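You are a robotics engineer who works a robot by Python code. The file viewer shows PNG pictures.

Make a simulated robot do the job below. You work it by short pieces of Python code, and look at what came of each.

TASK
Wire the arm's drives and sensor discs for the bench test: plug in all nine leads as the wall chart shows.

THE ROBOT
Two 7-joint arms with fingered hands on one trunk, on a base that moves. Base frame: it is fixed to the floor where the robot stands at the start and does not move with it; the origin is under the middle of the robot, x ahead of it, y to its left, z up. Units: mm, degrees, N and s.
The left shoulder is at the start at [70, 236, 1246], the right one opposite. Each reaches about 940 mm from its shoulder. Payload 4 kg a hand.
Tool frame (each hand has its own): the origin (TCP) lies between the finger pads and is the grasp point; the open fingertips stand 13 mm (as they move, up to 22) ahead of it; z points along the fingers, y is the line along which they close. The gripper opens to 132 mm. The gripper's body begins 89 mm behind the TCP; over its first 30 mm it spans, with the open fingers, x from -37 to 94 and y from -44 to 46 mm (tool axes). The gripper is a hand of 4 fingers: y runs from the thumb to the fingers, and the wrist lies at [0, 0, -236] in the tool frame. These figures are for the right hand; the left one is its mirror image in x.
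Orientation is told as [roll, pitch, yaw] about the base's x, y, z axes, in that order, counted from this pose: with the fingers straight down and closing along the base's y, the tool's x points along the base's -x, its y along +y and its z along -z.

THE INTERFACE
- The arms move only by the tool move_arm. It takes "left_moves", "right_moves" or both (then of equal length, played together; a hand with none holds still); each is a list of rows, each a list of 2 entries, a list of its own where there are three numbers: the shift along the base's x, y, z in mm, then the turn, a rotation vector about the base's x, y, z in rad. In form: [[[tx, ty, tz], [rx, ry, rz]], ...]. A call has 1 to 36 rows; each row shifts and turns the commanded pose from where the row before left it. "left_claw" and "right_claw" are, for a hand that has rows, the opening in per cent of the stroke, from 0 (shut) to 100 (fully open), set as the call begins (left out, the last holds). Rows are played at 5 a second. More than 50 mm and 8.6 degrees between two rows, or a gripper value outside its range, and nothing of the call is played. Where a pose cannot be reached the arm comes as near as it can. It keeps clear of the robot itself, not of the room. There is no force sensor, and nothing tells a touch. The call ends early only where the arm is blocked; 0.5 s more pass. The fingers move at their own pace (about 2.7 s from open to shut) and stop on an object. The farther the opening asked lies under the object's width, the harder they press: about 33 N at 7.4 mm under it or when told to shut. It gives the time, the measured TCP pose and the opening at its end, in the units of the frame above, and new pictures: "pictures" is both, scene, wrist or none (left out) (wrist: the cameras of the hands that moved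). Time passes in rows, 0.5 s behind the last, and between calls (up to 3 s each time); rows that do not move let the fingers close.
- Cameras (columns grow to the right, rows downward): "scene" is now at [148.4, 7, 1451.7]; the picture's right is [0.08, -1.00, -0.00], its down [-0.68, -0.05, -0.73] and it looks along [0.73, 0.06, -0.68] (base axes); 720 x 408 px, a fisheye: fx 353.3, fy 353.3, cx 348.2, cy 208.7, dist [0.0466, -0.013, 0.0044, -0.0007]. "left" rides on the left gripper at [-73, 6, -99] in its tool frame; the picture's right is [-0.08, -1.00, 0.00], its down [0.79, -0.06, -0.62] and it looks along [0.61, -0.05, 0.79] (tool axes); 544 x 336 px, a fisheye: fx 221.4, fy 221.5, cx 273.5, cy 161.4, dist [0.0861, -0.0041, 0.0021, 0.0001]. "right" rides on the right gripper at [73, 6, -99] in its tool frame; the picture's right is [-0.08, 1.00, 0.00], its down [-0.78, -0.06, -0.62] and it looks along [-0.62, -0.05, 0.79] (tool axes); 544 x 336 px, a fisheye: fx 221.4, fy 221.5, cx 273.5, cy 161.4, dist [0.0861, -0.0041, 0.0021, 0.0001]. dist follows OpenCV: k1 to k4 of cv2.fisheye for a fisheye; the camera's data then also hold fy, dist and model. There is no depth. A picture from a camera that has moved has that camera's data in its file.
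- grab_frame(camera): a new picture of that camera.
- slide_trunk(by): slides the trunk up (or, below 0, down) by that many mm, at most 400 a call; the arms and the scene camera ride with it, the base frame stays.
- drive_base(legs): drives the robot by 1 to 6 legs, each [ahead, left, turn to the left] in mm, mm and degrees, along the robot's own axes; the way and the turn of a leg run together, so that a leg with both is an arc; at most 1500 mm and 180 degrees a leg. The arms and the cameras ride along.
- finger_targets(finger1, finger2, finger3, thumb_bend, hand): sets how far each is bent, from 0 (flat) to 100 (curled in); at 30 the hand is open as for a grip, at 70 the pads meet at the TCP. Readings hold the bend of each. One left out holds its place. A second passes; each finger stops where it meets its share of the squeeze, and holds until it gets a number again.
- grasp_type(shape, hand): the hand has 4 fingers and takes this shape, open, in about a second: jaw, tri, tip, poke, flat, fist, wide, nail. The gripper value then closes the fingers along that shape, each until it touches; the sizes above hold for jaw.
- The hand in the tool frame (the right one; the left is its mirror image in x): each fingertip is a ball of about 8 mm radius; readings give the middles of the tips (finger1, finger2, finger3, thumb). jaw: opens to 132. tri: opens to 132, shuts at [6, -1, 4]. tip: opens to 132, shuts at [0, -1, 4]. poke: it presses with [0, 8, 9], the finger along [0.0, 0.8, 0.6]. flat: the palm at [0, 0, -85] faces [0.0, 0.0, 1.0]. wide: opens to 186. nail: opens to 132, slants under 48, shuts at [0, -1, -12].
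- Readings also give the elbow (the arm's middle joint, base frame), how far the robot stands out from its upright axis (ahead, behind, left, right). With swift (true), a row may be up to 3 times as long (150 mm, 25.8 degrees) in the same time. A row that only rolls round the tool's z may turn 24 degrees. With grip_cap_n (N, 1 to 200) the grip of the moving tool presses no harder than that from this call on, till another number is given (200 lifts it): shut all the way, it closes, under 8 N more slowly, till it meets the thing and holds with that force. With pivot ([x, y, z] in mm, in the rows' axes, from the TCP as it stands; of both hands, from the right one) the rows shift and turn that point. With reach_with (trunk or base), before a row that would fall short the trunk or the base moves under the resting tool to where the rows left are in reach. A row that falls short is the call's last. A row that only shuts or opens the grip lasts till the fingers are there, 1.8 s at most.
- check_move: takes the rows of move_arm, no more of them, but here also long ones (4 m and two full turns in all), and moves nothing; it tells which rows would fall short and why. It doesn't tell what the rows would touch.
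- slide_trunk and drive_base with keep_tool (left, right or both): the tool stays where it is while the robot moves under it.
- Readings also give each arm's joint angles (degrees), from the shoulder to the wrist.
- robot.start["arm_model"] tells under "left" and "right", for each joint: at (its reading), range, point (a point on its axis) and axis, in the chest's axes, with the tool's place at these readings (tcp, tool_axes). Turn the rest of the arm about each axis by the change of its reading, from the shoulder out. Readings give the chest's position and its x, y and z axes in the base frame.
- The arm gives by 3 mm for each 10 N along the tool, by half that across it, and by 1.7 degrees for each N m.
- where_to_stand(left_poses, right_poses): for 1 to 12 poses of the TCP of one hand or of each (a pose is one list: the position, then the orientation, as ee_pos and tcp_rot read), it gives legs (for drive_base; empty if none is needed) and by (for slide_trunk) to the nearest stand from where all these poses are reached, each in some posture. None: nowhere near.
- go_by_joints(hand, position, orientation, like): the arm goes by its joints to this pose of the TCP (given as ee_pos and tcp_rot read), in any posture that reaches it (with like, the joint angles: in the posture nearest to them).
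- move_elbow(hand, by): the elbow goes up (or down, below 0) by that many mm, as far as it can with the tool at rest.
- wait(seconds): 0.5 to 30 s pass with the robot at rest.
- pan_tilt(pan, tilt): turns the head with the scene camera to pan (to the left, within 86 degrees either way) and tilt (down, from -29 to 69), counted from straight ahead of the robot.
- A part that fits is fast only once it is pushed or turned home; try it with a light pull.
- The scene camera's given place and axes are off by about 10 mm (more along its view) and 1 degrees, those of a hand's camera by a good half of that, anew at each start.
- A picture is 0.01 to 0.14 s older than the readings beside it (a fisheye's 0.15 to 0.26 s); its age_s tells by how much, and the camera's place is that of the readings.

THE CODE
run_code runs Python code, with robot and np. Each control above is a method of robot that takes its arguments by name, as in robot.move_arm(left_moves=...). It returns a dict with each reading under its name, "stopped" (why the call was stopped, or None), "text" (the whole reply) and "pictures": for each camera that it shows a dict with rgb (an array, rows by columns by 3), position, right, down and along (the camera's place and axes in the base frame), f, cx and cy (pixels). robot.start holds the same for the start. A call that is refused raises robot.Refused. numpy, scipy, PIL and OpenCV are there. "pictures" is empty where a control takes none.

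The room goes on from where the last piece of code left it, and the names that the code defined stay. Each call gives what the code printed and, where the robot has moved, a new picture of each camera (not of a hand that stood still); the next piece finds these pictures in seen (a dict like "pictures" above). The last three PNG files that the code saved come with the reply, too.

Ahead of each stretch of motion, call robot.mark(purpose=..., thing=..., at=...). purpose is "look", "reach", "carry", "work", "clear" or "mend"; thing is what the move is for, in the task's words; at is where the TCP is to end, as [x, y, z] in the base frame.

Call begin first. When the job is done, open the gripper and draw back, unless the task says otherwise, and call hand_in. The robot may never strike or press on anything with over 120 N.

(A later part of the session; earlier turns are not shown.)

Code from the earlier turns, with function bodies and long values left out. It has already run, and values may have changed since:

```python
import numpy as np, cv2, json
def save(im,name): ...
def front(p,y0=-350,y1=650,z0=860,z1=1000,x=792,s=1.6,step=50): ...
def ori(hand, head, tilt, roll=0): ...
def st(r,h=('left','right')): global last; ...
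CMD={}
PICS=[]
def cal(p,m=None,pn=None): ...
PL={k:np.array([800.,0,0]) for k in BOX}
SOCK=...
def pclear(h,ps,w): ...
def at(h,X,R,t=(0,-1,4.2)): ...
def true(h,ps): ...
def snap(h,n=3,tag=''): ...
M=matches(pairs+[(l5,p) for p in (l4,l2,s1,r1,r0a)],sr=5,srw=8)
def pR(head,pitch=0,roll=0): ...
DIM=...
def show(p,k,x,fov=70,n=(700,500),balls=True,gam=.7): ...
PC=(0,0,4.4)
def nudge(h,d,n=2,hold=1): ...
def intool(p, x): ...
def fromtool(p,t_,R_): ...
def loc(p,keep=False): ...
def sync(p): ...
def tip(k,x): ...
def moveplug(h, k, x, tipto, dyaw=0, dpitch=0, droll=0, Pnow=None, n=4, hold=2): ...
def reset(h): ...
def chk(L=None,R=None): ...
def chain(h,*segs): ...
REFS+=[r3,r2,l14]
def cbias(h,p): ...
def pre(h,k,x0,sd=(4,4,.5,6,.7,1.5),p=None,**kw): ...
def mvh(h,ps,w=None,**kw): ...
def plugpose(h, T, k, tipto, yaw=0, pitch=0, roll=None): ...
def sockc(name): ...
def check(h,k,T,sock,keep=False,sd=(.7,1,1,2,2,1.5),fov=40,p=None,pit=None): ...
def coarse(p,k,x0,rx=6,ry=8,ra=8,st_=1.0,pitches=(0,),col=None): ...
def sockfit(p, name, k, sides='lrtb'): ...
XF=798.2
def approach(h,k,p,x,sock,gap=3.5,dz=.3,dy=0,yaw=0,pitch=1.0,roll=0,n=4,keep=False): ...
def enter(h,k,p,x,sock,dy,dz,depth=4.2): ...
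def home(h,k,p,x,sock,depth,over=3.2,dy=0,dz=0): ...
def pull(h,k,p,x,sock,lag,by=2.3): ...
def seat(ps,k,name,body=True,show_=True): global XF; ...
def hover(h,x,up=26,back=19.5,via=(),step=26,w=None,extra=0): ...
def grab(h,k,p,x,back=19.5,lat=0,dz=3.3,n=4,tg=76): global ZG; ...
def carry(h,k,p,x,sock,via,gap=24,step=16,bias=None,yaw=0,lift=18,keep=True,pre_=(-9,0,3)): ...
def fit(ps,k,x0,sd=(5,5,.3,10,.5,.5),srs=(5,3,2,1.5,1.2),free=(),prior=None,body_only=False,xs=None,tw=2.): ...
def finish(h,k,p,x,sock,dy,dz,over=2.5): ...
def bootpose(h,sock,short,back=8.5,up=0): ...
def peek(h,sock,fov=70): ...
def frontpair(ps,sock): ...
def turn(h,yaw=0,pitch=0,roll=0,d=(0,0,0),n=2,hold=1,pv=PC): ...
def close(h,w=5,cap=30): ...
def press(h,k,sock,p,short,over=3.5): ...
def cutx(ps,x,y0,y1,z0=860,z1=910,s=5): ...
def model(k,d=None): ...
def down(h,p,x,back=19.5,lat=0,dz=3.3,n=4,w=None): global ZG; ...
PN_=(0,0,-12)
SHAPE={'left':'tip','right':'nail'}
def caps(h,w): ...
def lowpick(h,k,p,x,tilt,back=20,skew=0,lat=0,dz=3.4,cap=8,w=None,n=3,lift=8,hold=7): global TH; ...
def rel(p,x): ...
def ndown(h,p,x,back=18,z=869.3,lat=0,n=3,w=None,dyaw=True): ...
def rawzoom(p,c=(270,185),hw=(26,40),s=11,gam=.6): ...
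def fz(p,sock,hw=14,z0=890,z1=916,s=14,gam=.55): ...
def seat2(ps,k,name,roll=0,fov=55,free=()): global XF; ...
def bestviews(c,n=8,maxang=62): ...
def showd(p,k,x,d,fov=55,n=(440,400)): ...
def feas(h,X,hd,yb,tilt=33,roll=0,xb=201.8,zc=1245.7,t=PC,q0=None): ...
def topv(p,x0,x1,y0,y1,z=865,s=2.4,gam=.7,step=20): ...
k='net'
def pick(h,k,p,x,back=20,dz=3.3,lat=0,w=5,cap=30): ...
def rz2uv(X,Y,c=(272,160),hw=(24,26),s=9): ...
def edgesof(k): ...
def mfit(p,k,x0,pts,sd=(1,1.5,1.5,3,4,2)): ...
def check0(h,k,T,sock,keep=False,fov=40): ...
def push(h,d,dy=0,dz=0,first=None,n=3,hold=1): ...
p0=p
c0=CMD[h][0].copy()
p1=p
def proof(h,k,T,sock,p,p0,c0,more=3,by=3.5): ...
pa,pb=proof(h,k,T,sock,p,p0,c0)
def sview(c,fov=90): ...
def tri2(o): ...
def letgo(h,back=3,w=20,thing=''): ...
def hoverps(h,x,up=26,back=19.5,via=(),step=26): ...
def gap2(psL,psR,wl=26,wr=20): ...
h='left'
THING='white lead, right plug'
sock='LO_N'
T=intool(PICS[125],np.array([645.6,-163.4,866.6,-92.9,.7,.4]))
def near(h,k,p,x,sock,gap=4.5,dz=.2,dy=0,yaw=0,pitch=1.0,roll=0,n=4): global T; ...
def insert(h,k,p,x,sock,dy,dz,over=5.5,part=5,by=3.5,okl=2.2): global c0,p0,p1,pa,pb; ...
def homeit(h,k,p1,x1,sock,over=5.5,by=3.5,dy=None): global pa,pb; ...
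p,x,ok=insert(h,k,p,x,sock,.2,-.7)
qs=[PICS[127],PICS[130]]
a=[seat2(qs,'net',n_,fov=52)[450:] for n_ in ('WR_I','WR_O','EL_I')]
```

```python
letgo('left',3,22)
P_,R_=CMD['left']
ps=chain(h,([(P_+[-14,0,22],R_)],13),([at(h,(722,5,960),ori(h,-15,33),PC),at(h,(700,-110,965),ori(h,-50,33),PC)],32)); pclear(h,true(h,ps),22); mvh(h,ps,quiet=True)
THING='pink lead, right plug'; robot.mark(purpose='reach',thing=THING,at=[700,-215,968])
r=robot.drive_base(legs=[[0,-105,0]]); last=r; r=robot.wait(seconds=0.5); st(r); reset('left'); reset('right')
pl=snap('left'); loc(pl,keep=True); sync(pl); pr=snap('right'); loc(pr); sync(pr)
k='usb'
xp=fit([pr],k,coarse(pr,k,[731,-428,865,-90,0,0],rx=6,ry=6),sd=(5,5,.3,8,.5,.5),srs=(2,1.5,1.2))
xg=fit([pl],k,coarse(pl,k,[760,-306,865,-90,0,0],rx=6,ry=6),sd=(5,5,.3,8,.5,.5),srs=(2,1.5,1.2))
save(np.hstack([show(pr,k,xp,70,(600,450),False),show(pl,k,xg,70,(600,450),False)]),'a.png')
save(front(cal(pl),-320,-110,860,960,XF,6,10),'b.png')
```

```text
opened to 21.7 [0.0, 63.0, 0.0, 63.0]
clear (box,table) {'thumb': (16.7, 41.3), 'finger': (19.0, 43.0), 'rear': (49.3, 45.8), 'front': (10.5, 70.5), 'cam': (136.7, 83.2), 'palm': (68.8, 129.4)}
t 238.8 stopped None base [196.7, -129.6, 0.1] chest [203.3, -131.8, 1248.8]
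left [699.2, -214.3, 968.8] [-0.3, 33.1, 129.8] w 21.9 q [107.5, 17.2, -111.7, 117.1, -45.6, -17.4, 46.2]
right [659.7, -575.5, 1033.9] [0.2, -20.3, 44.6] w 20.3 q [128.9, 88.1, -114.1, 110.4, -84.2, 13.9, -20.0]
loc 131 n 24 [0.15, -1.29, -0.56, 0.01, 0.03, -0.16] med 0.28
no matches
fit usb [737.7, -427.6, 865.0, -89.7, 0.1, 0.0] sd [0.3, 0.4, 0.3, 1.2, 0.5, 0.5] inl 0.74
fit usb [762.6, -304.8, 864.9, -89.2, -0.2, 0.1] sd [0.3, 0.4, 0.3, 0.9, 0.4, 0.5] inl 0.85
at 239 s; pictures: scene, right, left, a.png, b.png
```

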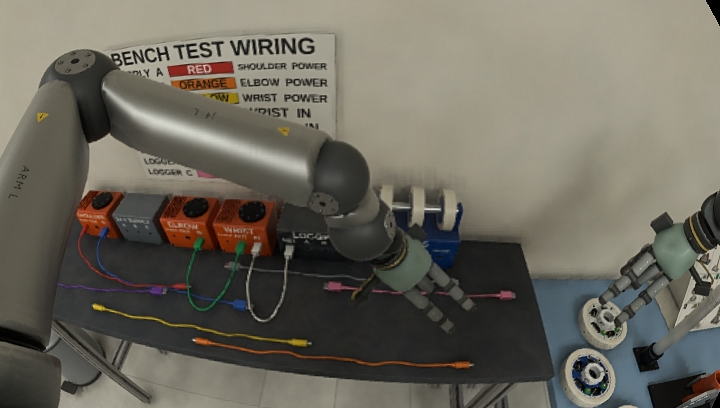

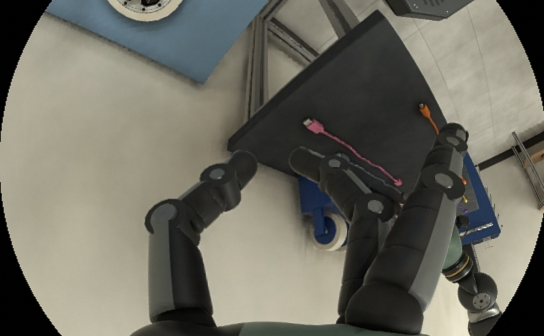

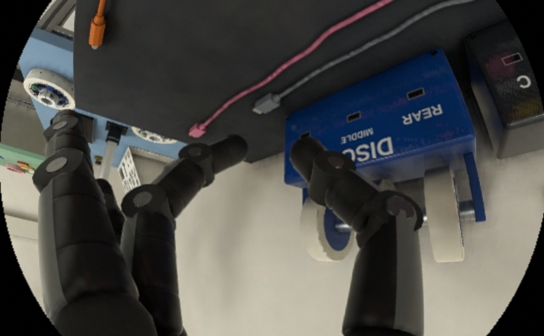

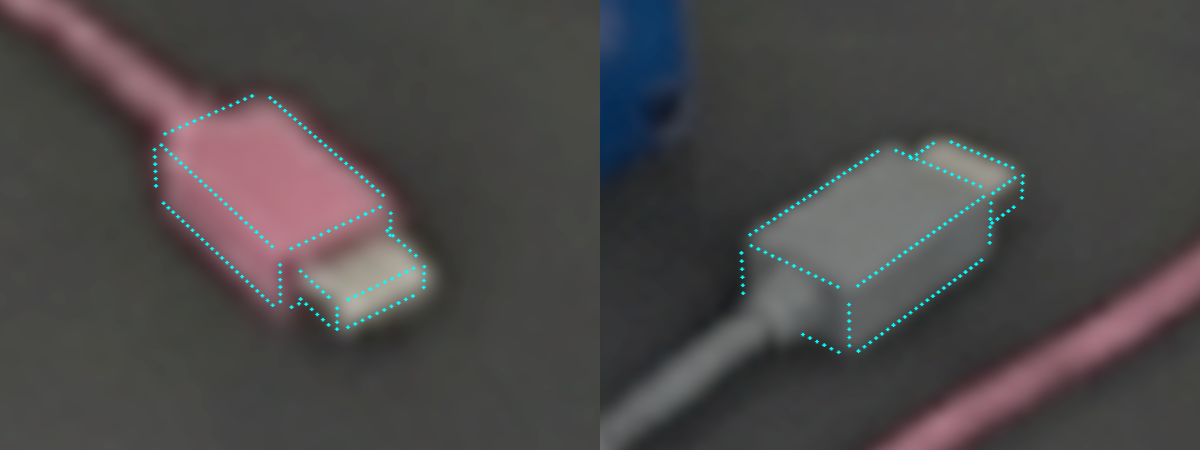

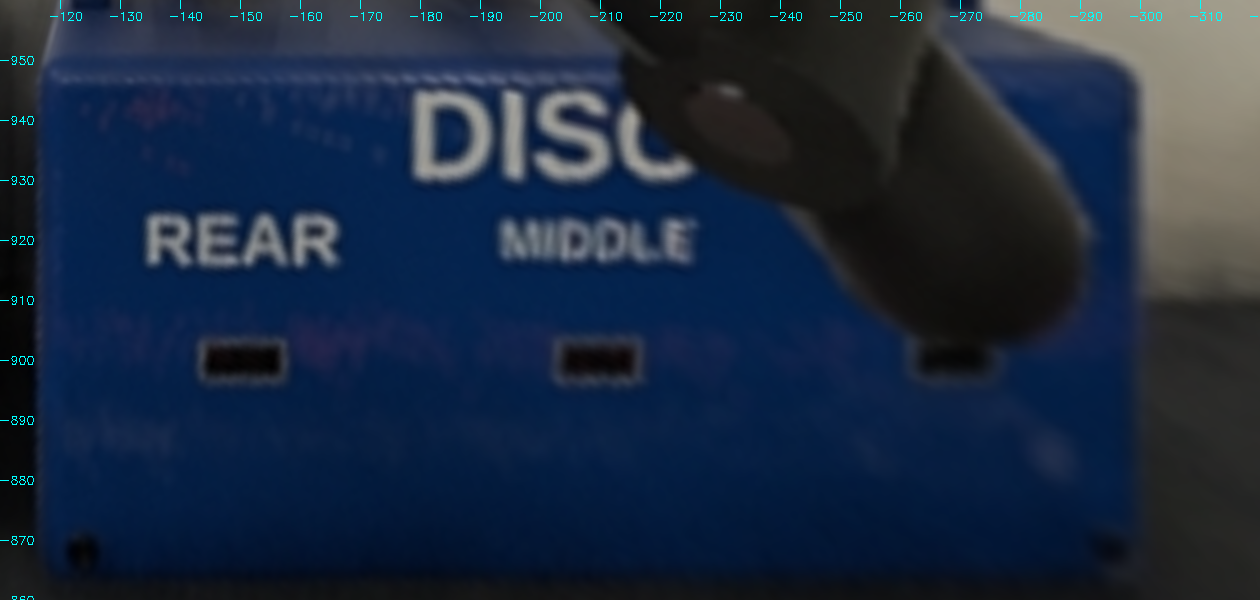

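```python
r=robot.wait(seconds=0.5); st(r); reset('left'); reset('right')
print(pl['position'],pr['position'])
REFS.pop(); M[:]=[m for m in M if m[1]!=pl['id'] and m[0]!=pl['id']]
pl=snap('left'); loc(pl,keep=True); sync(pl); pr=snap('right'); loc(pr); sync(pr); print(pl['position'],pr['position'])
xp=fit([pr],k,coarse(pr,k,[733,-428,865,-90,0,0],rx=6,ry=6),sd=(5,5,.3,8,.5,.5),srs=(2,1.5,1.2))
xg=fit([pl],k,coarse(pl,k,[760,-306,865,-90,0,0],rx=6,ry=6),sd=(5,5,.3,8,.5,.5),srs=(2,1.5,1.2))
xp2=fit([pl],k,coarse(pl,k,xp,rx=6,ry=6),sd=(5,5,.3,8,.5,.5),srs=(2,1.5,1.2))
print(PL['di'],PL['lo'])
for n_ in ('DI_R','DI_M'): sockfit(pl,n_,'usb')
save(front(cal(pl),-320,-110,860,960,XF,6,10),'b.png')
```

```text
t 239.3 stopped None base [196.6, -129.6, 0.1] chest [203.3, -131.5, 1248.8]
left [699.2, -213.9, 968.8] [-0.2, 33.1, 129.9] w 21.9 q [107.5, 17.2, -111.7, 117.1, -45.6, -17.4, 46.2]
right [659.7, -575.1, 1034.1] [0.2, -20.2, 44.6] w 20.3 q [128.9, 88.1, -114.1, 110.4, -84.2, 13.9, -20.0]
[ 620.  -129.7 1011.4] [ 584.4 -645.2 1102.5]
loc 133 n 25 [0.06, -1.25, -0.56, 0.0, 0.02, -0.16] med 0.27
no matches
[ 620.  -129.3 1011.4] [ 584.4 -644.8 1102.7]
fit usb [738.0, -427.3, 865.0, -89.5, 0.1, 0.0] sd [0.3, 0.4, 0.3, 1.2, 0.5, 0.5] inl 0.72
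fit usb [762.6, -304.8, 864.9, -89.1, -0.3, 0.1] sd [0.3, 0.4, 0.3, 1.0, 0.4, 0.5] inl 0.85
fit usb [734.5, -424.3, 865.0, -87.6, -0.1, 0.0] sd [0.3, 0.8, 0.3, 1.1, 0.5, 0.5] inl 0.71
[798.4  -0.1  -0. ] [798.6   0.1  -0. ]
DI_R edges l 6.65 r -5.75 t 2.05 b -2.45 -> y -150.55 z 899.70
DI_M edges l 7.25 r -4.95 t 2.05 b -2.55 -> y -209.85 z 899.65
at 239 s; pictures: scene, b.png
```

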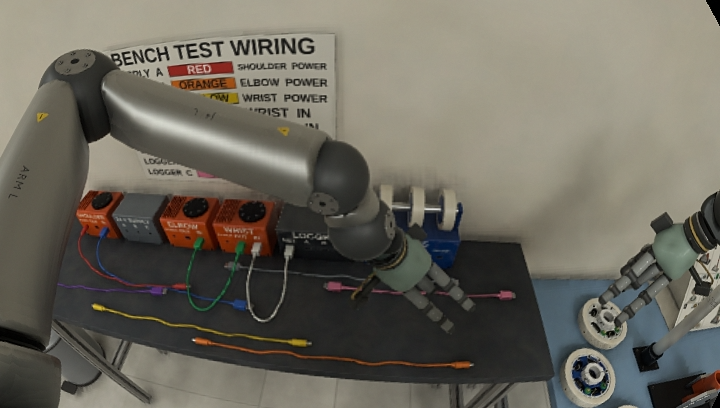

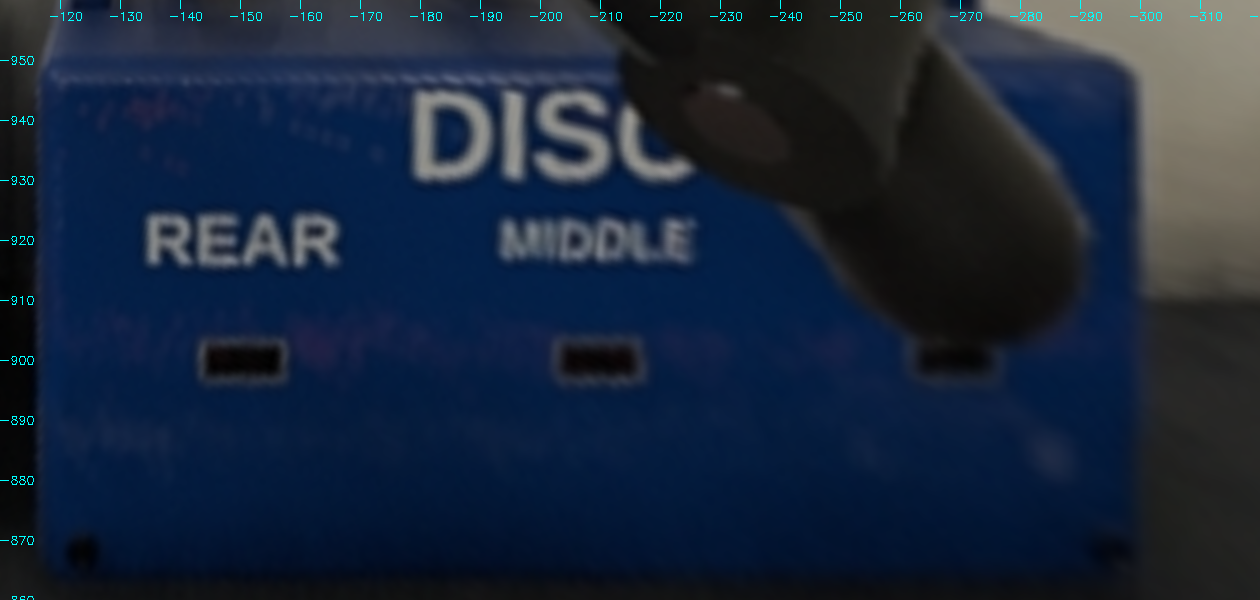

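```python
SOCK['DI_R']=-150.6; SOCK['DI_M']=-210.2; SOCK['DI_F']=-270
x=np.array([735,-425.5,865,-89,0,0.])
ps,G=hoverps(h,x,back=20.5,via=[at(h,(718,-330,945),ori(h,-75,33),PC)],step=28); ps+=[ps[-1]]*2
pclear(h,true(h,ps),26); print(gap2(ps,[CMD['right']]).min())
robot.mark(purpose='reach',thing=THING,at=list(G)); mvh(h,ps,w=26)
p,x=pre(h,k,x,sd=(4,4,.3,6,.5,1)); cbias(h,p)
```

```text
clear (box,table) {'thumb': (21.7, 26.4), 'finger': (96.3, 27.5), 'rear': (93.7, 29.0), 'front': (106.5, 54.1), 'cam': (40.8, 67.3), 'palm': (32.0, 114.2)}
123.0
t 241.7 stopped None base [196.6, -129.6, 0.1] chest [204.4, -132.7, 1249.6]
left [733.6, -398.5, 900.1] [-0.1, 33.0, 90.9] w 25.4 q [95.6, -10.5, -117.1, 68.9, -30.9, 16.4, 1.9]
 err left [-1.   2.1  0.1] [ 0.  -0.1 -0. ] None
no matches
fit usb [734.1, -427.6, 865.0, -89.9, -0.9, 0.2] sd [0.1, 0.5, 0.3, 0.3, 0.3, 0.7] inl 0.87
pinch in plug frame [-26.1  -2.2  31.2] plug ypr with hand upright [ -1.  -34.   -0.4]
hand [ 731.9 -399.6  900.4] pinch [ 731.9 -402.   896.7]
bias [-2.7  1.   0.4]
at 242 s; pictures: scene, left, a.png
```

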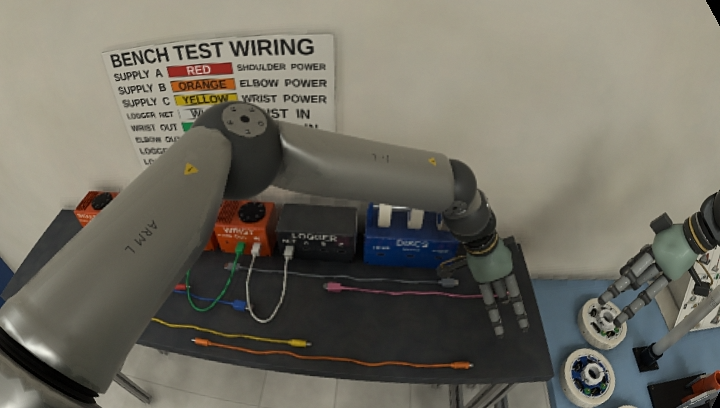

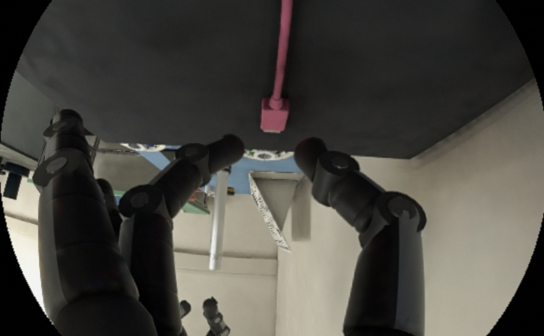

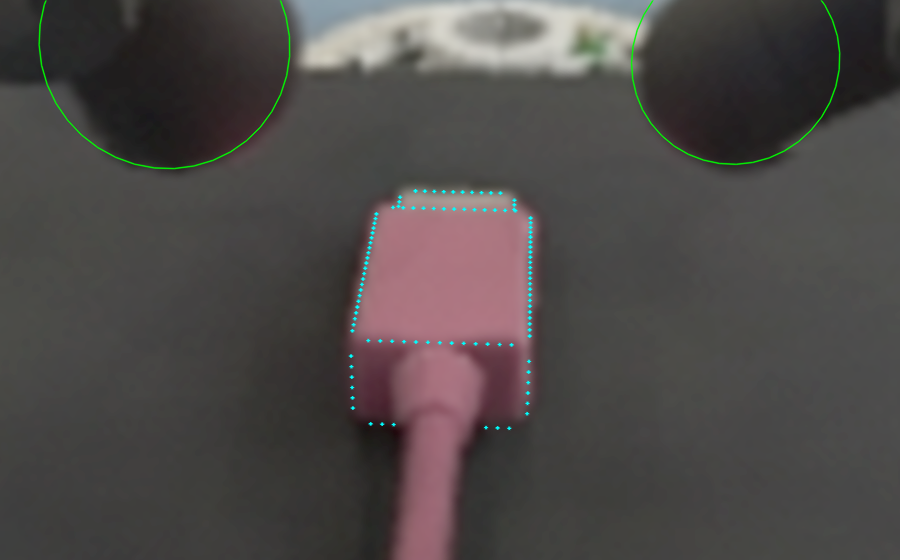

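```python
DIM['usb']={'L':25.8,'W':15.9,'H':8.5,'tl':8.7,'tw':12.3,'th':4.2}
x=fit([p],k,np.r_[x[:2],864.85,x[3],0,0],sd=(4,4,.3,6,.5,1),srs=(1.5,1.2,1)); rel(p,x)
p,x=pick(h,k,p,x,back=20,dz=4.0)
pt=p; xt=x.copy(); T=intool(p,x)
robot.mark(purpose='carry',thing=THING+' to DISCS REAR',at=list(CMD[h][0]+[0,0,10]))
mvh(h,nudge(h,(0,0,10),2,0),quiet=True); p=snap(h); loc(p); sync(p); x=fit([p],k,fromtool(p,*T),sd=(1,1.5,1.5,3,4,3),srs=(2,1.5,1.2,1)); rel(p,x); print(p['tips'][[1,3]])
save(np.hstack([show(pt,k,xt,45,(600,520),False),show(p,k,x,45,(600,520),False)]),'a.png')
```

```text
fit usb [734.2, -428.0, 864.8, -89.8, -1.0, -0.0] sd [0.1, 0.5, 0.3, 0.3, 0.3, 0.7] inl 0.91
pinch in plug frame [-26.7  -2.2  31.4] plug ypr with hand upright [ -1.  -34.1  -0.5]
square [  2.2  -6.1 -27.8] [ 0.  -0.  -0.8]
w 13.2 [0.0, 66.0, 0.0, 65.0]
[[-22.8, 102.2, -10.5], [0.1, 13.4, 4.6], [22.5, 103.5, -11.6], [0.0, -17.1, 3.1]] [1.0, 67.0, 0.0, 65.0]
no matches
fit usb [737.1, -430.6, 865.4, -92.6, -1.5, -0.8] sd [0.2, 1.1, 0.4, 0.6, 0.3, 0.9] inl 0.70
pinch in plug frame [-21.   -0.6   5.9] plug ypr with hand upright [ -3.8 -34.5  -3.2]
hand [ 737.4 -407.3  875.5] pinch [ 737.4 -409.7  871.8]
no matches
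fit usb [736.6, -430.9, 872.4, -92.0, -2.3, -3.0] sd [0.3, 1.1, 0.4, 0.6, 0.3, 1.0] inl 0.75
pinch in plug frame [-20.7  -0.6   5.6] plug ypr with hand upright [ -3.1 -35.1  -4.6]
[[  0.1  13.4   4.6]
 [  0.  -17.1   3.1]]
at 246 s; pictures: scene, left, a.png
```

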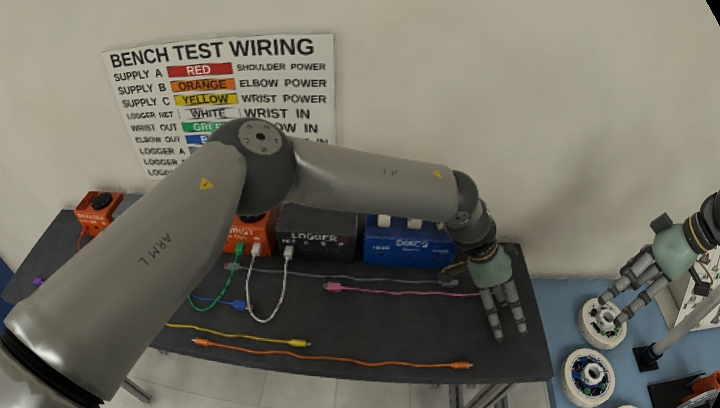

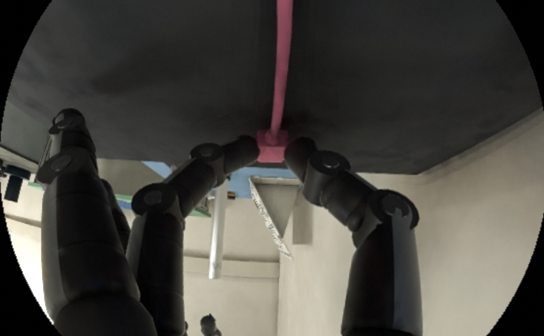

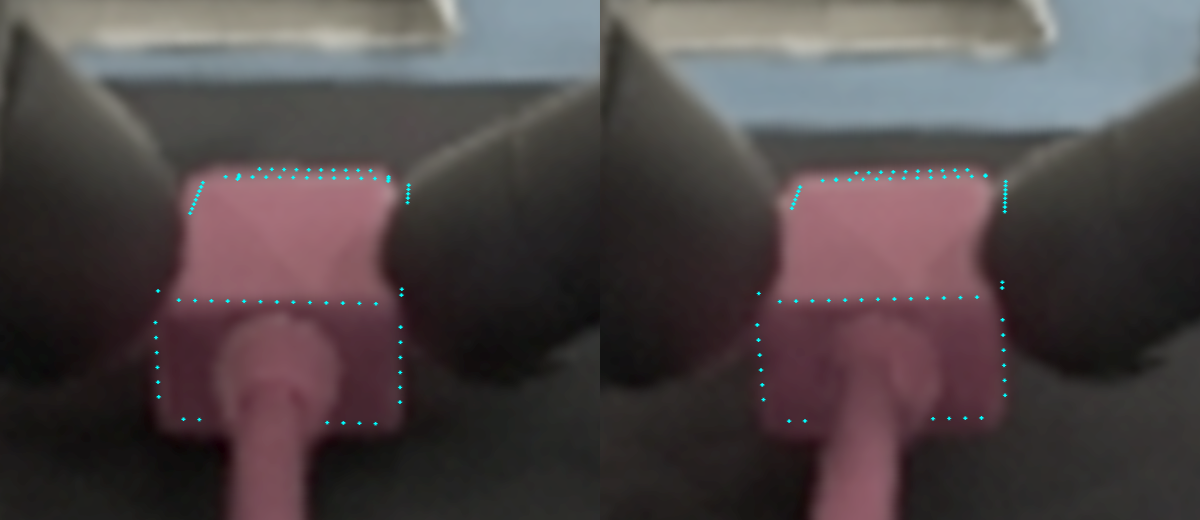

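```python
DIM['usb']['H']=9.0; DIM['usb']['W']=15.8
def fitb(p,k,x0,sd=(1,1.5,1.5,3,4,3),srs=(3,2,1.5,1.2,1)): return fit([p],k,x0,sd=sd,srs=srs,body_only=True)
x0=x.copy(); x0[3]+=2; x0[0]+=.8*1; xb=fitb(p,k,x0); T=rel(p,xb); pt,xt=p,xb
close(h); p=snap(h); loc(p); sync(p); x=fitb(p,k,fromtool(p,*T)); rel(p,x)
save(np.hstack([show(pt,k,xt,45,(600,520),False),show(p,k,x,45,(600,520),False)]),'a.png')
```

```text
fit usb [738.0, -430.4, 872.8, -88.8, -1.3, -2.6] sd [0.3, 1.1, 0.4, 0.7, 0.4, 1.1] inl 0.86
pinch in plug frame [-20.1  -0.9   5.6] plug ypr with hand upright [  0.8 -34.1  -2.1]
w 10.6 [11.0, 74.0, 8.0, 67.0]
[[-23.1, 103.7, -12.7], [0.1, 9.6, 5.2], [23.3, 102.6, -12.8], [0.4, -14.1, 4.0]] [0.0, 69.0, 1.0, 67.0]
no matches
fit usb [737.0, -429.5, 875.9, -87.5, 2.5, -1.1] sd [0.8, 1.2, 0.4, 1.8, 0.7, 1.6] inl 0.73
pinch in plug frame [-19.6  -0.1   5.3] plug ypr with hand upright [  2.3 -30.4   0.1]
at 247 s; pictures: scene, a.png
```

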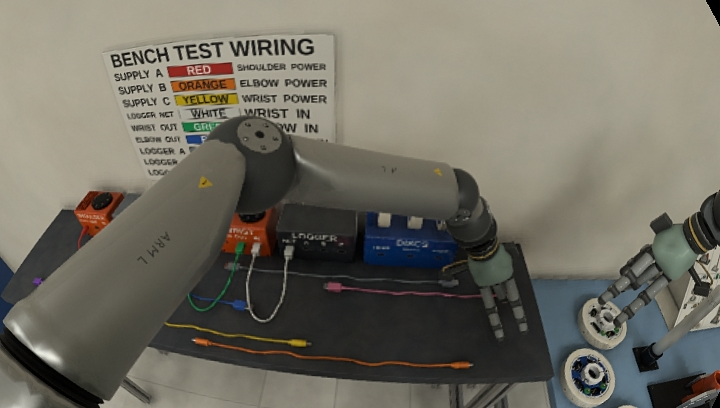

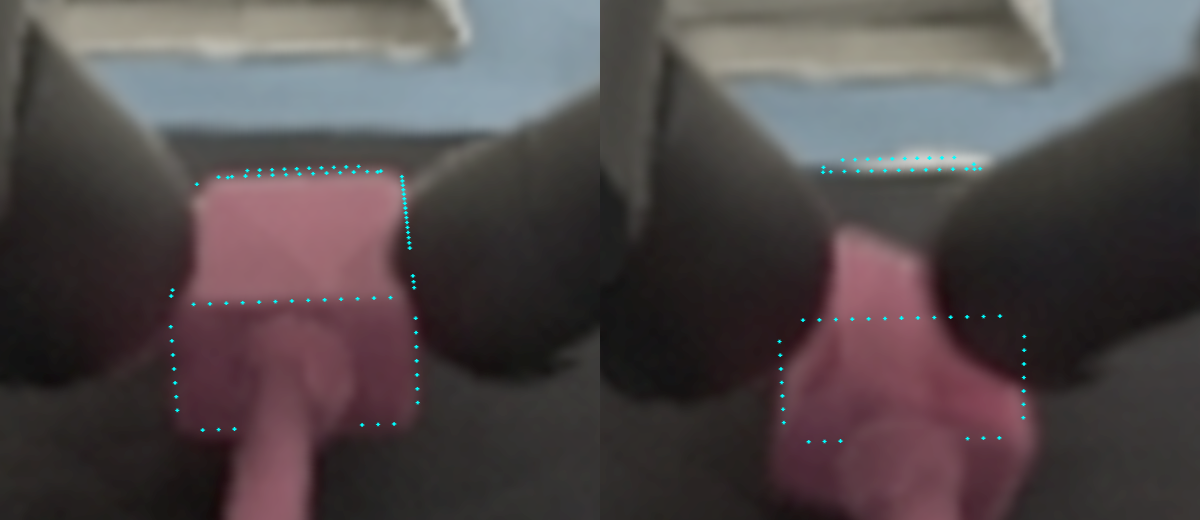

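```python
for q in PICS[72:100]+[PICS[116],PICS[125],PICS[136]]:
    if 'P' in q and q['hand']!='scene':
        z=q['R'][:,2]; tl_=np.degrees(np.arccos(-z[2])); tips=q['P']+q['tips']@q['R'].T
        print(q['id'],q['hand'][0],'tilt %.0f'%tl_,'pinch z %.1f'%(q['P']+q['R']@PC)[2],'finger z %.1f thumb z %.1f'%(tips[1,2],tips[3,2]),'tipz',q['tips'][[1,3],2],'open',q['tips'][[1,3],1])
save(rawzoom(p,c=(272,150),hw=(60,40),s=9,gam=.55),'a.png')
```

```text
72 r tilt 33 pinch z 905.5 finger z 904.8 thumb z 906.8 tipz [5.4 3. ] open [ 19.6 -21.9]
73 r tilt 33 pinch z 871.2 finger z 870.3 thumb z 872.4 tipz [5.4 3.2] open [ 18.1 -17.8]
74 r tilt 33 pinch z 887.3 finger z 886.5 thumb z 887.8 tipz [5.3 4.2] open [ 10.8 -11.4]
75 r tilt 33 pinch z 879.7 finger z 878.9 thumb z 879.9 tipz [5.3 4.3] open [ 10.8 -12.3]
76 r tilt 33 pinch z 871.9 finger z 871.7 thumb z 872.7 tipz [4.6 4. ] open [ 17. -18.]
77 r tilt 34 pinch z 872.3 finger z 871.9 thumb z 874.5 tipz [5.4 2.4] open [  6.7 -12.7]
78 r tilt 33 pinch z 882.8 finger z 882.0 thumb z 884.3 tipz [5.4 3.2] open [  4.6 -10.7]
79 r tilt 12 pinch z 890.7 finger z 906.5 thumb z 907.5 tipz [-11.8 -12.6] open [ 18.2 -20.1]
80 r tilt 1 pinch z 854.0 finger z 870.5 thumb z 870.7 tipz [-11.8 -12.6] open [ 18.2 -20.1]
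81 r tilt 2 pinch z 853.8 finger z 869.4 thumb z 870.3 tipz [-10.9 -12.5] open [ 10.4 -14.3]
82 r tilt 1 pinch z 868.7 finger z 884.2 thumb z 885.3 tipz [-10.9 -12.5] open [ 10.4 -14.3]
83 r tilt 4 pinch z 886.7 finger z 901.9 thumb z 903.7 tipz [-10.9 -12.5] open [ 10.4 -14.3]
84 r tilt 2 pinch z 885.6 finger z 901.0 thumb z 902.5 tipz [-11.  -12.5] open [  8.6 -14.3]
85 r tilt 2 pinch z 886.9 finger z 902.3 thumb z 903.9 tipz [-11.  -12.5] open [  8.6 -14.3]
86 r tilt 2 pinch z 856.2 finger z 871.4 thumb z 873.4 tipz [-10.4 -13.3] open [  9.5 -14.2]
87 r tilt 12 pinch z 892.1 finger z 891.3 thumb z 893.3 tipz [5.2 3.2] open [ 16.3 -19.2]
88 r tilt 12 pinch z 870.9 finger z 870.1 thumb z 871.7 tipz [5.2 3.6] open [ 16.3 -19.5]
89 r tilt 12 pinch z 870.8 finger z 870.5 thumb z 872.9 tipz [4.7 2.4] open [ 12.3 -14.8]
90 r tilt 12 pinch z 881.7 finger z 882.0 thumb z 883.6 tipz [4.1 2.5] open [  4.9 -10. ]
91 r tilt 12 pinch z 886.7 finger z 886.2 thumb z 887.1 tipz [4.8 3.9] open [ 17.9 -19.3]
92 r tilt 12 pinch z 871.0 finger z 870.6 thumb z 873.2 tipz [4.8 2.1] open [ 17.9 -18.2]
93 r tilt 12 pinch z 870.9 finger z 869.6 thumb z 872.1 tipz [5.8 3.2] open [  9.7 -14.5]
94 r tilt 12 pinch z 876.6 finger z 877.4 thumb z 878.4 tipz [3.3 2.5] open [  6.1 -10.3]
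95 r tilt 2 pinch z 877.5 finger z 892.8 thumb z 893.3 tipz [-10.5 -11.7] open [ 18.2 -20.3]
96 r tilt 2 pinch z 877.5 finger z 892.8 thumb z 893.3 tipz [-10.5 -11.7] open [ 18.2 -20.3]
97 r tilt 1 pinch z 856.2 finger z 871.4 thumb z 873.2 tipz [-10.5 -13. ] open [ 18.2 -21.1]
98 r tilt 2 pinch z 853.2 finger z 868.2 thumb z 870.2 tipz [-10.3 -13. ] open [ 10.2 -14.5]
99 r tilt 2 pinch z 867.6 finger z 882.5 thumb z 884.7 tipz [-10.3 -13. ] open [ 10.2 -14.5]
116 r tilt 33 pinch z 870.5 finger z 871.7 thumb z 873.1 tipz [3.  1.7] open [ 11.2 -13.6]
125 l tilt 33 pinch z 870.6 finger z 870.2 thumb z 873.1 tipz [5.1 1.9] open [ 11.8 -15.4]
136 l tilt 33 pinch z 871.8 finger z 871.6 thumb z 873.0 tipz [4.6 3.1] open [ 13.4 -17.1]
at 247 s; pictures: a.png
```

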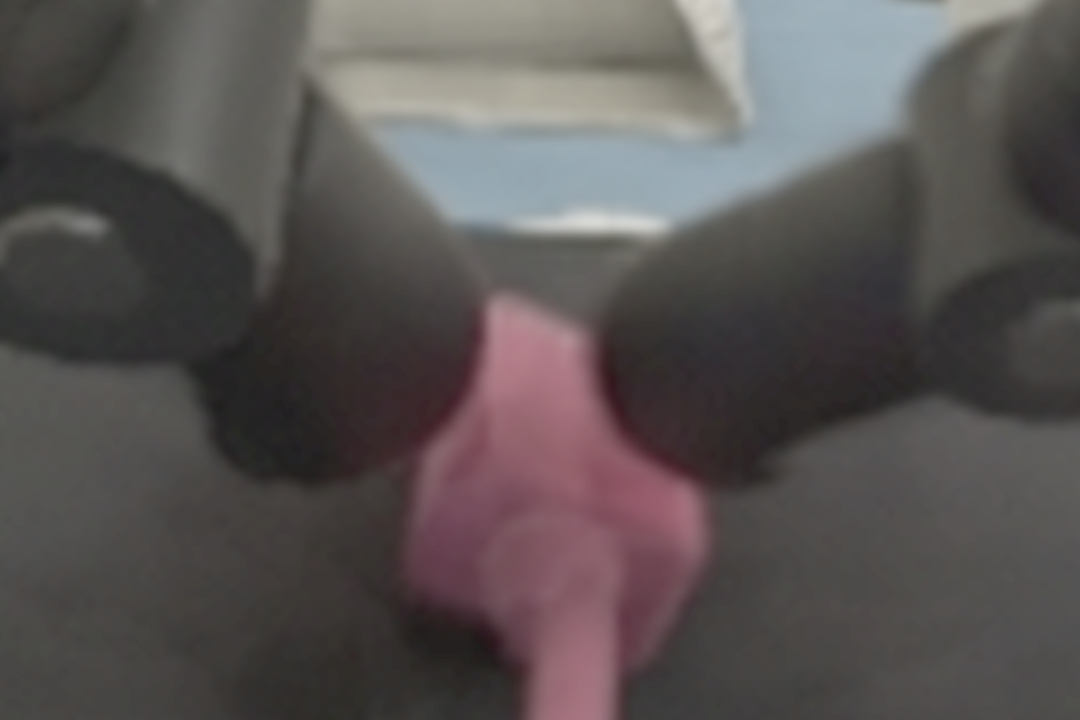

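```python
robot.mark(purpose='mend',thing=THING,at=list(CMD[h][0]))
r=mvh(h,[CMD[h]]*2,w=25,quiet=True); print(r[h+'_grip_width'])
p=snap(h); loc(p); sync(p)
x=fitb(p,k,coarse(p,k,[737.5,-430,865.1,-89,0,0],rx=5,ry=6,ra=8),sd=(4,4,.4,6,.5,1)); rel(p,x); print(p['P']+p['R']@PC)
save(show(p,k,x,70,(800,560)),'a.png')
sc=snap('scene'); save(topv(sc,530,810,-470,60,z=863,s=2.5),'b.png')
```

```text
25.7
no matches
fit usb [737.8, -429.4, 865.4, -88.3, 0.3, 0.4] sd [0.2, 0.6, 0.3, 0.5, 0.4, 0.8] inl 0.79
pinch in plug frame [-18.9  -1.9  13.1] plug ypr with hand upright [  1.4 -32.6   1.3]
[ 735.4 -410.4  878.4]
at 248 s; pictures: scene, left, a.png, b.png
```

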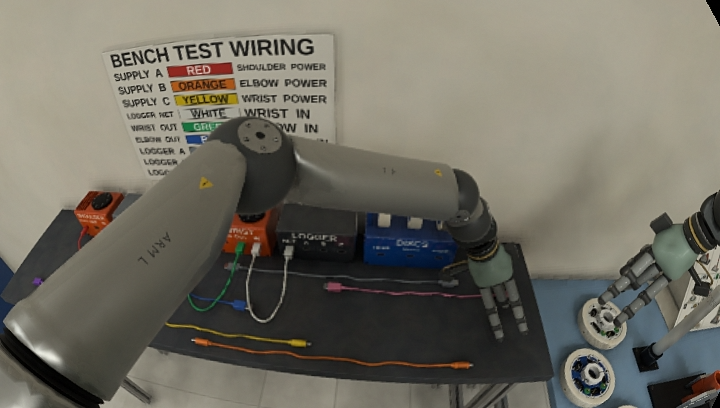

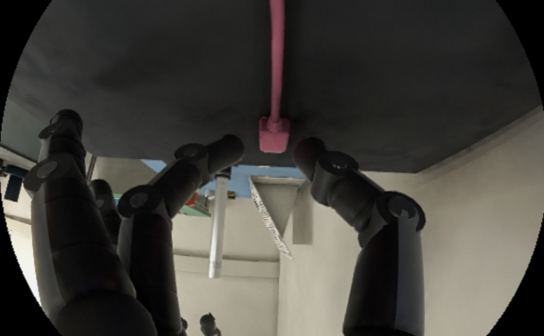

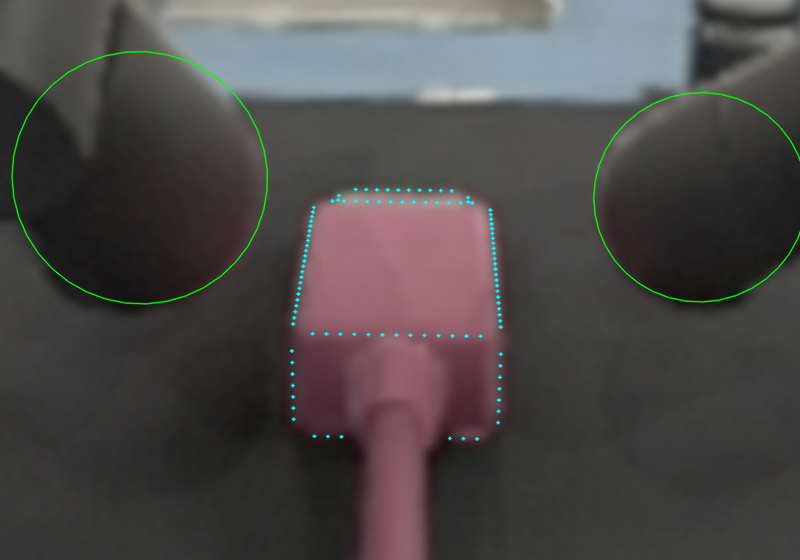

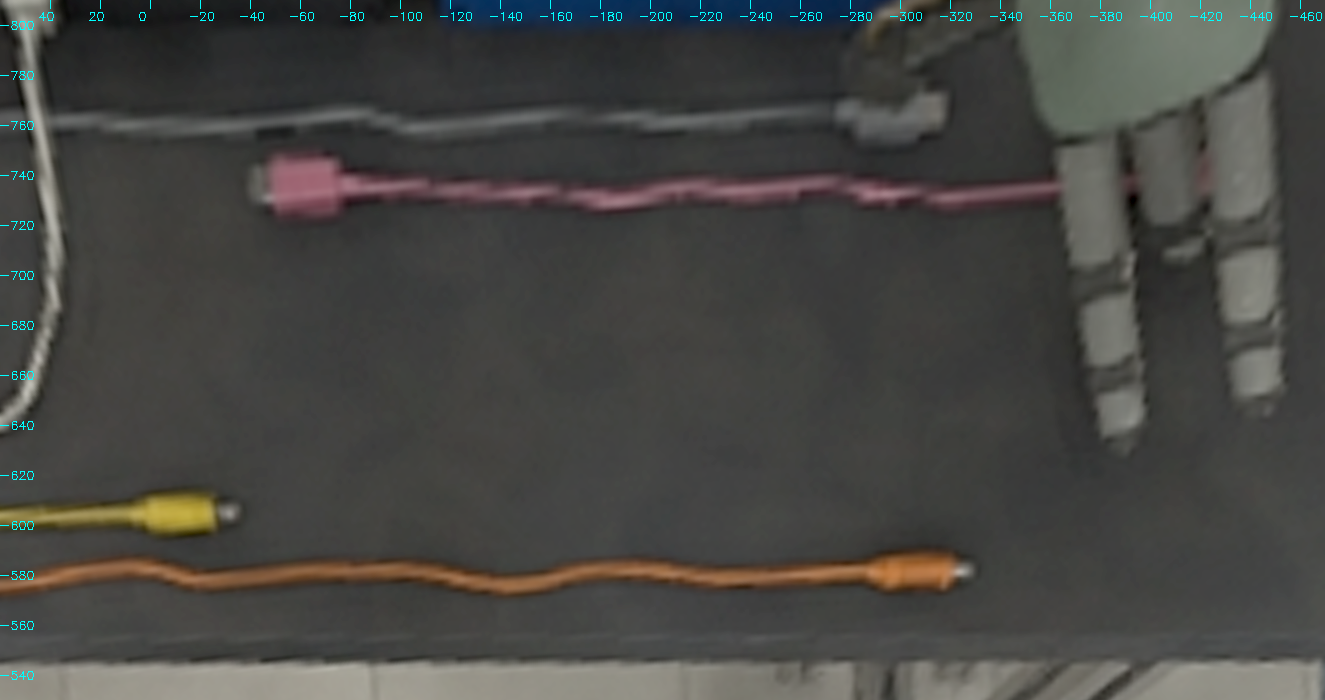

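```python
robot.mark(purpose='reach',thing=THING,at=[737.5,-409,870])
down(h,p,x,20.5,0,4.5,n=2); close(h,5,12)
pt=snap(h); loc(pt); sync(pt); xt=fitb(pt,k,coarse(pt,k,x,rx=2,ry=3,ra=4),sd=(3,3,.5,4,.7,2)); T=rel(pt,xt); cbias(h,pt)
robot.mark(purpose='carry',thing=THING+' to DISCS REAR',at=[762,-292,880])
mvh(h,nudge(h,(-1,3,12),2,0),quiet=True); p=snap(h); loc(p); sync(p); x=fitb(p,k,fromtool(p,*T)); rel(p,x); print(p['tips'][[1,3]],p['P']+p['R']@PC)
save(np.hstack([show(pt,k,xt,45,(600,520),False),show(p,k,x,45,(600,520),False)]),'a.png')
```

```text
square [ 1.8  1.6 -8.5] [-0.1 -0.1  1.2]
w 11.6 [5.0, 68.0, 3.0, 66.0]
[[-22.7, 102.2, -11.9], [-0.1, 11.7, 4.4], [23.2, 100.3, -11.2], [-0.2, -16.5, 3.3]] [1.0, 68.0, 3.0, 66.0]
no matches
fit usb [739.6, -428.2, 865.9, -87.5, -0.1, 0.9] sd [0.3, 0.9, 0.3, 0.9, 0.4, 1.0] inl 0.84
pinch in plug frame [-20.9  -1.    5.7] plug ypr with hand upright [  1.5 -33.2   1.7]
bias [-0.9  0.1  1.6]
no matches
fit usb [739.0, -426.6, 876.8, -86.7, 2.2, 0.6] sd [0.8, 1.4, 0.5, 1.9, 0.9, 2.3] inl 0.84
pinch in plug frame [-21.1  -0.6   5.1] plug ypr with hand upright [  2.2 -30.8   1.8]
[[ -0.5   5.4   2.5]
 [  0.5 -12.1   2.2]] [ 737.2 -405.4  881.1]
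at 252 s; pictures: scene, left, a.png
```

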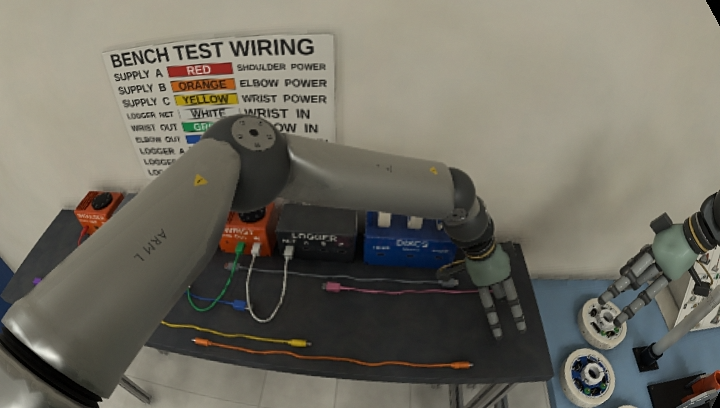

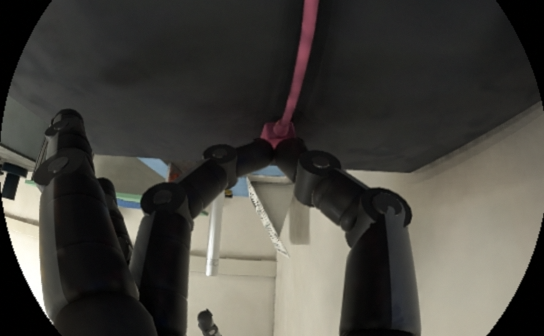

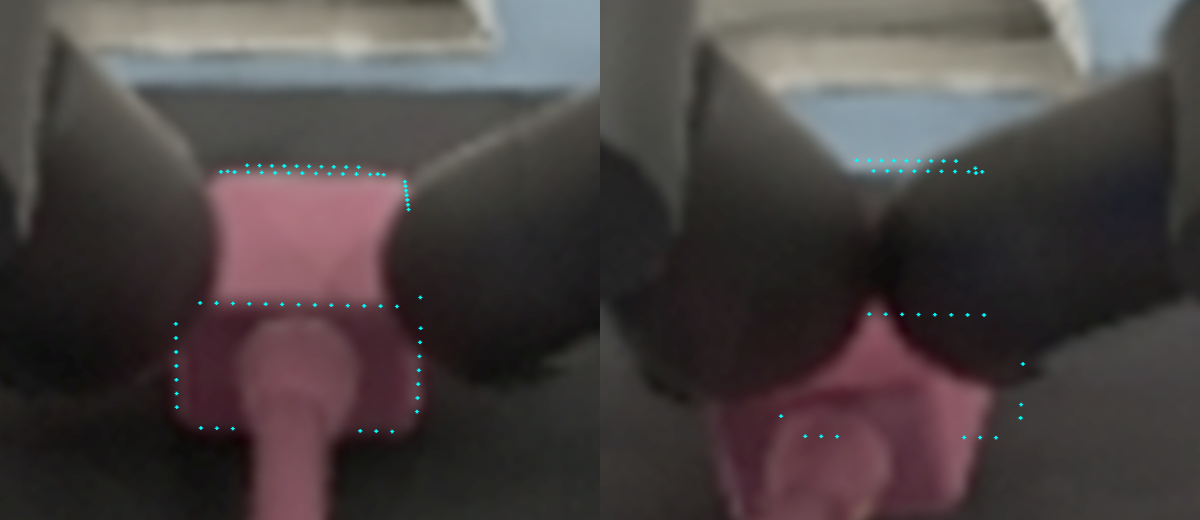

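```python
def feasn(h,X,hd,yb,xb=197,tilt=4,roll=0,zc=1245.7):
    sg=1 if h=='right' else -1
    return feas(h,X,hd,yb,tilt=tilt,roll=roll*sg,xb=xb,zc=zc,t=PN_)
for xb,yb in ((197,-130),(197,-180),(240,-130),(240,-170),(260,-130)):
    print('base',xb,yb)
    for nm,hh_,X,hd in (('pinkR','left',(737,-408,869),-96),('pinkR2','left',(700,-340,869),-96),('grayR','left',(660,-400,869),-85),('purpleR','left',(650,320,869),-92),('DI_F','left',(777,-270,904),-8),('DI_M','left',(777,-210,904),-8),('DI_R','left',(777,-150,904),-8),('pinkL','right',(735,-72,869),97),('LO_A','right',(777,2,904),11),('LO_C','right',(777,-70,904),11)):
        print('  %-8s'%nm,feasn(hh_,X,hd,yb,xb))
print(last['stands out'])
```

```text
base 197 -130
  pinkR    ([81, -21, -93, 48, -72, -5, -29], 69.2)
  pinkR2   ([82, -21, -94, 49, -79, -3, -26], 15.2)
  grayR    ([79, -21, -91, 58, -77, -10, -8], 44.5)
  purpleR  ([110, 71, -131, 101, -66, 6, -63], 0.0)
  DI_F     ([91, -21, -105, 40, -78, 9, 55], 2.2)
  DI_M     ([99, -10, -116, 62, -67, 17, 67], 0.0)
  DI_R     ([100, 0, -116, 73, -66, 13, 67], 0.0)
  pinkL    ([95, 0, -114, 76, -64, 13, -19], 0.0)
  LO_A     ([98, -19, -120, 52, -66, 22, 63], 0.0)
  LO_C     ([99, -5, -116, 68, -67, 15, 64], 0.0)
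base 197 -180
  pinkR    ([83, -21, -95, 45, -75, -1, -30], 38.0)
  pinkR2   ([94, -17, -113, 63, -66, 15, -14], 0.0)
  grayR    ([80, -21, -92, 56, -81, -8, -9], 11.0)
  purpleR  ([111, 73, -131, 95, -67, 8, -72], 0.0)
  DI_F     ([99, -12, -117, 60, -67, 18, 67], 0.0)
  DI_M     ([100, -1, -116, 72, -67, 14, 67], 0.0)
  DI_R     ([101, 8, -116, 80, -66, 11, 65], 0.0)
  pinkL    ([94, -9, -114, 66, -65, 15, -19], 0.0)
  LO_A     ([89, -21, -99, 41, -78, 2, 52], 21.6)
  LO_C     ([98, -14, -117, 57, -67, 19, 64], 0.0)
base 240 -130
  pinkR    ([80, -21, -91, 53, -74, -8, -24], 57.6)
  pinkR2   ([81, -21, -92, 56, -81, -6, -20], 4.6)
  grayR    ([78, -21, -90, 64, -79, -12, -2], 38.8)
  purpleR  ([109, 79, -126, 109, -70, 1, -63], 0.0)
  DI_F     ([98, -17, -114, 62, -69, 16, 73], 0.0)
  DI_M     ([99, -6, -113, 75, -68, 11, 74], 0.0)
  DI_R     ([101, 3, -114, 85, -67, 9, 74], 0.0)
  pinkL    ([96, 2, -112, 86, -64, 8, -12], 0.0)
  LO_A     ([99, -14, -113, 65, -69, 14, 70], 0.0)
  LO_C     ([100, -2, -113, 80, -67, 10, 71], 0.0)
base 240 -170
  pinkR    ([81, -21, -93, 51, -77, -5, -24], 31.4)
  pinkR2   ([93, -16, -110, 71, -67, 10, -7], 0.0)
  grayR    ([79, -21, -92, 64, -82, -10, -1], 11.4)
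  purpleR  ([108, 81, -125, 104, -72, 3, -71], 0.0)
  DI_F     ([99, -10, -113, 71, -68, 13, 74], 0.0)
  DI_M     ([100, 0, -113, 82, -67, 10, 74], 0.0)
  DI_R     ([102, 9, -115, 90, -66, 8, 73], 0.0)
  pinkL    ([95, -4, -112, 80, -65, 10, -12], 0.0)
  LO_A     ([90, -21, -100, 48, -80, 3, 59], 0.3)
  LO_C     ([99, -8, -113, 72, -68, 12, 71], 0.0)
base 260 -130
  pinkR    ([79, -21, -91, 56, -76, -9, -21], 53.2)
  pinkR2   ([80, -21, -93, 60, -82, -7, -16], 0.9)
  grayR    ([77, -21, -90, 67, -80, -13, 1], 37.4)
  purpleR  ([107, 82, -124, 112, -72, -1, -63], 0.0)
  DI_F     ([99, -16, -112, 67, -69, 13, 76], 0.0)
  DI_M     ([100, -5, -112, 80, -68, 10, 78], 0.0)
  DI_R     ([101, 4, -113, 90, -67, 7, 77], 0.0)
  pinkL    ([96, 3, -112, 91, -64, 6, -9], 0.0)
  LO_A     ([99, -13, -112, 71, -69, 12, 74], 0.0)
  LO_C     ([100, -1, -112, 85, -68, 8, 75], 0.0)
[596.0, 288.0, 300.0, 651.0]
at 252 s; pictures: none, as the robot has not moved
```

```python
print(feasn('right',(737,-408,869),-81,-130,q0=None) if False else feasn('right',(737,-408,869),-81,-130), feasn('right',(680,-290,869),-75,-130), feasn('right',(777,-150,904),8,-130), feasn('left',(640,60,869),83,-130))
robot.mark(purpose='clear',thing=THING,at=[660,60,1020])
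r=mvh(h,[CMD[h]]*2,w=26,grip_cap_n=30,quiet=True); print(r[h+'_grip_width'])
pq=snap(h); sync(pq); xq=fitb(pq,k,coarse(pq,k,[739.5,-428,865.1,-88,0,0],rx=6,ry=8,ra=12),sd=(4,4,.4,6,.5,1)); rel(pq,xq); save(show(pq,k,xq,70,(700,500)),'a.png')
```

```text
([105, 38, -128, 96, -63, 6, 137], 0.0) ([103, 28, -123, 108, -65, 2, 152], 0.0) ([101, 7, -116, 80, -66, 11, 65], 0.0) ([104, 33, -124, 117, -65, -1, 163], 0.0)
25.8
fit usb [739.6, -426.2, 865.7, -91.9, 0.3, 0.3] sd [0.2, 0.7, 0.3, 0.6, 0.4, 0.8] inl 0.76
pinch in plug frame [-20.5  -2.9  15.8] plug ypr with hand upright [ -3.9 -32.7  -1.8]
at 254 s; pictures: scene, left, a.png
```

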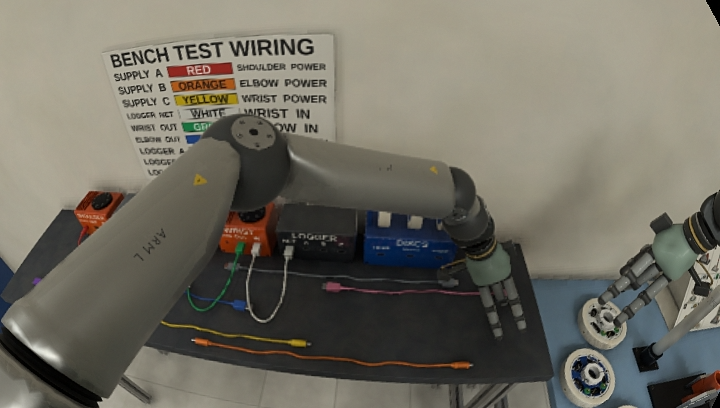

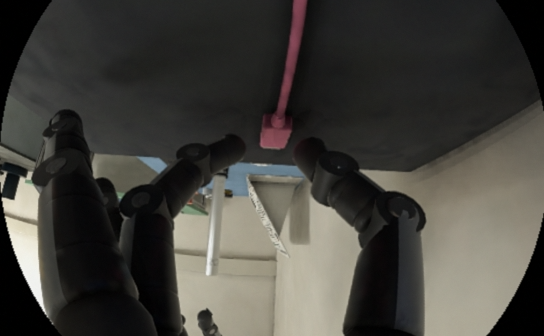

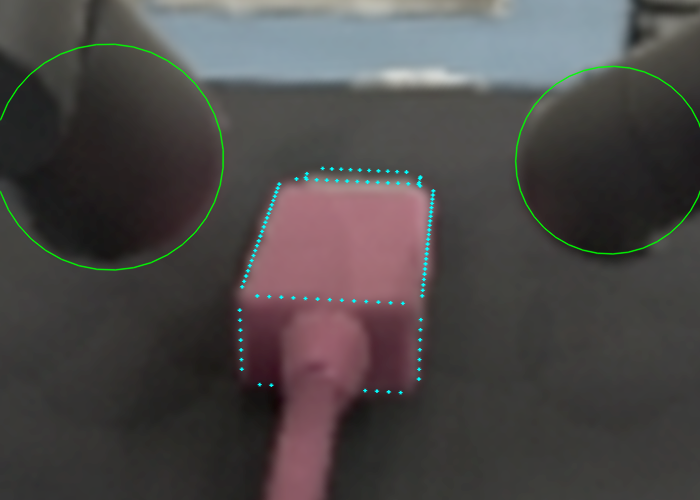

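```python
def nori(h,head,tilt=4,roll=1.5): return ori(h,head,tilt,roll*(1 if h=='right' else -1))
SG={'right':1,'left':-1}; ZN=869.0
def nhoverps(h,x,skew=7,back=21.5,up=22,via=(),step=30,tilt=4,roll=1.5):
    G=x[:3]+pR(x[3])@[-back,0,0]; G[2]=ZN; Rg=nori(h,x[3]+skew*SG[h],tilt,roll)
    return chain(h,(list(via)+[at(h,G+[0,0,up+22],Rg,PN_)],step),([at(h,G+[0,0,up],Rg,PN_)],12)),G
r=robot.grasp_type(shape='nail',hand='right'); SHAPE['right']='nail'; last=r
P_,R_=CMD['left']
psL=chain('left',([(P_+[-5,5,25],R_)],14),([at('left',(700,-300,975),ori('left',-85,28),PC),at('left',(665,50,1020),ori('left',-80,18),PC),at('left',(655,330,1020),ori('left',-80,10),PC)],46))
x=xq.copy(); h='right'
psR,G=nhoverps(h,x,via=[at(h,(680,-530,1020),nori(h,0,12),PN_),at(h,(715,-450,965),nori(h,-60,6),PN_)],step=30)
psR=[CMD[h]]*2+psR; psR+=[psR[-1]]*2; print(len(psL),len(psR))
pclear('left',true('left',psL),26); pclear(h,true(h,psR),26); print(gap2(psL,psR,26,60)); print(chk(L=psL,R=psR))
```

```text
19 24
clear (box,table) {'thumb': (29.7, 26.3), 'finger': (102.3, 27.3), 'rear': (95.8, 28.7), 'front': (109.9, 53.8), 'cam': (42.1, 67.0), 'palm': (35.9, 114.0)}
clear (box,table) {'thumb': (120.7, 20.7), 'finger': (84.0, 22.6), 'rear': (59.9, 23.6), 'front': (101.8, 26.8), 'cam': (34.6, 100.4), 'palm': (89.6, 102.7)}
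[137. 128. 117. 120. 139. 173. 204. 239. 274. 312. 351. 393. 428. 457. 488. 521. 554. 587. 622. 612. 613. 614. 614. 614.]
True
at 254 s; pictures: scene, right
```

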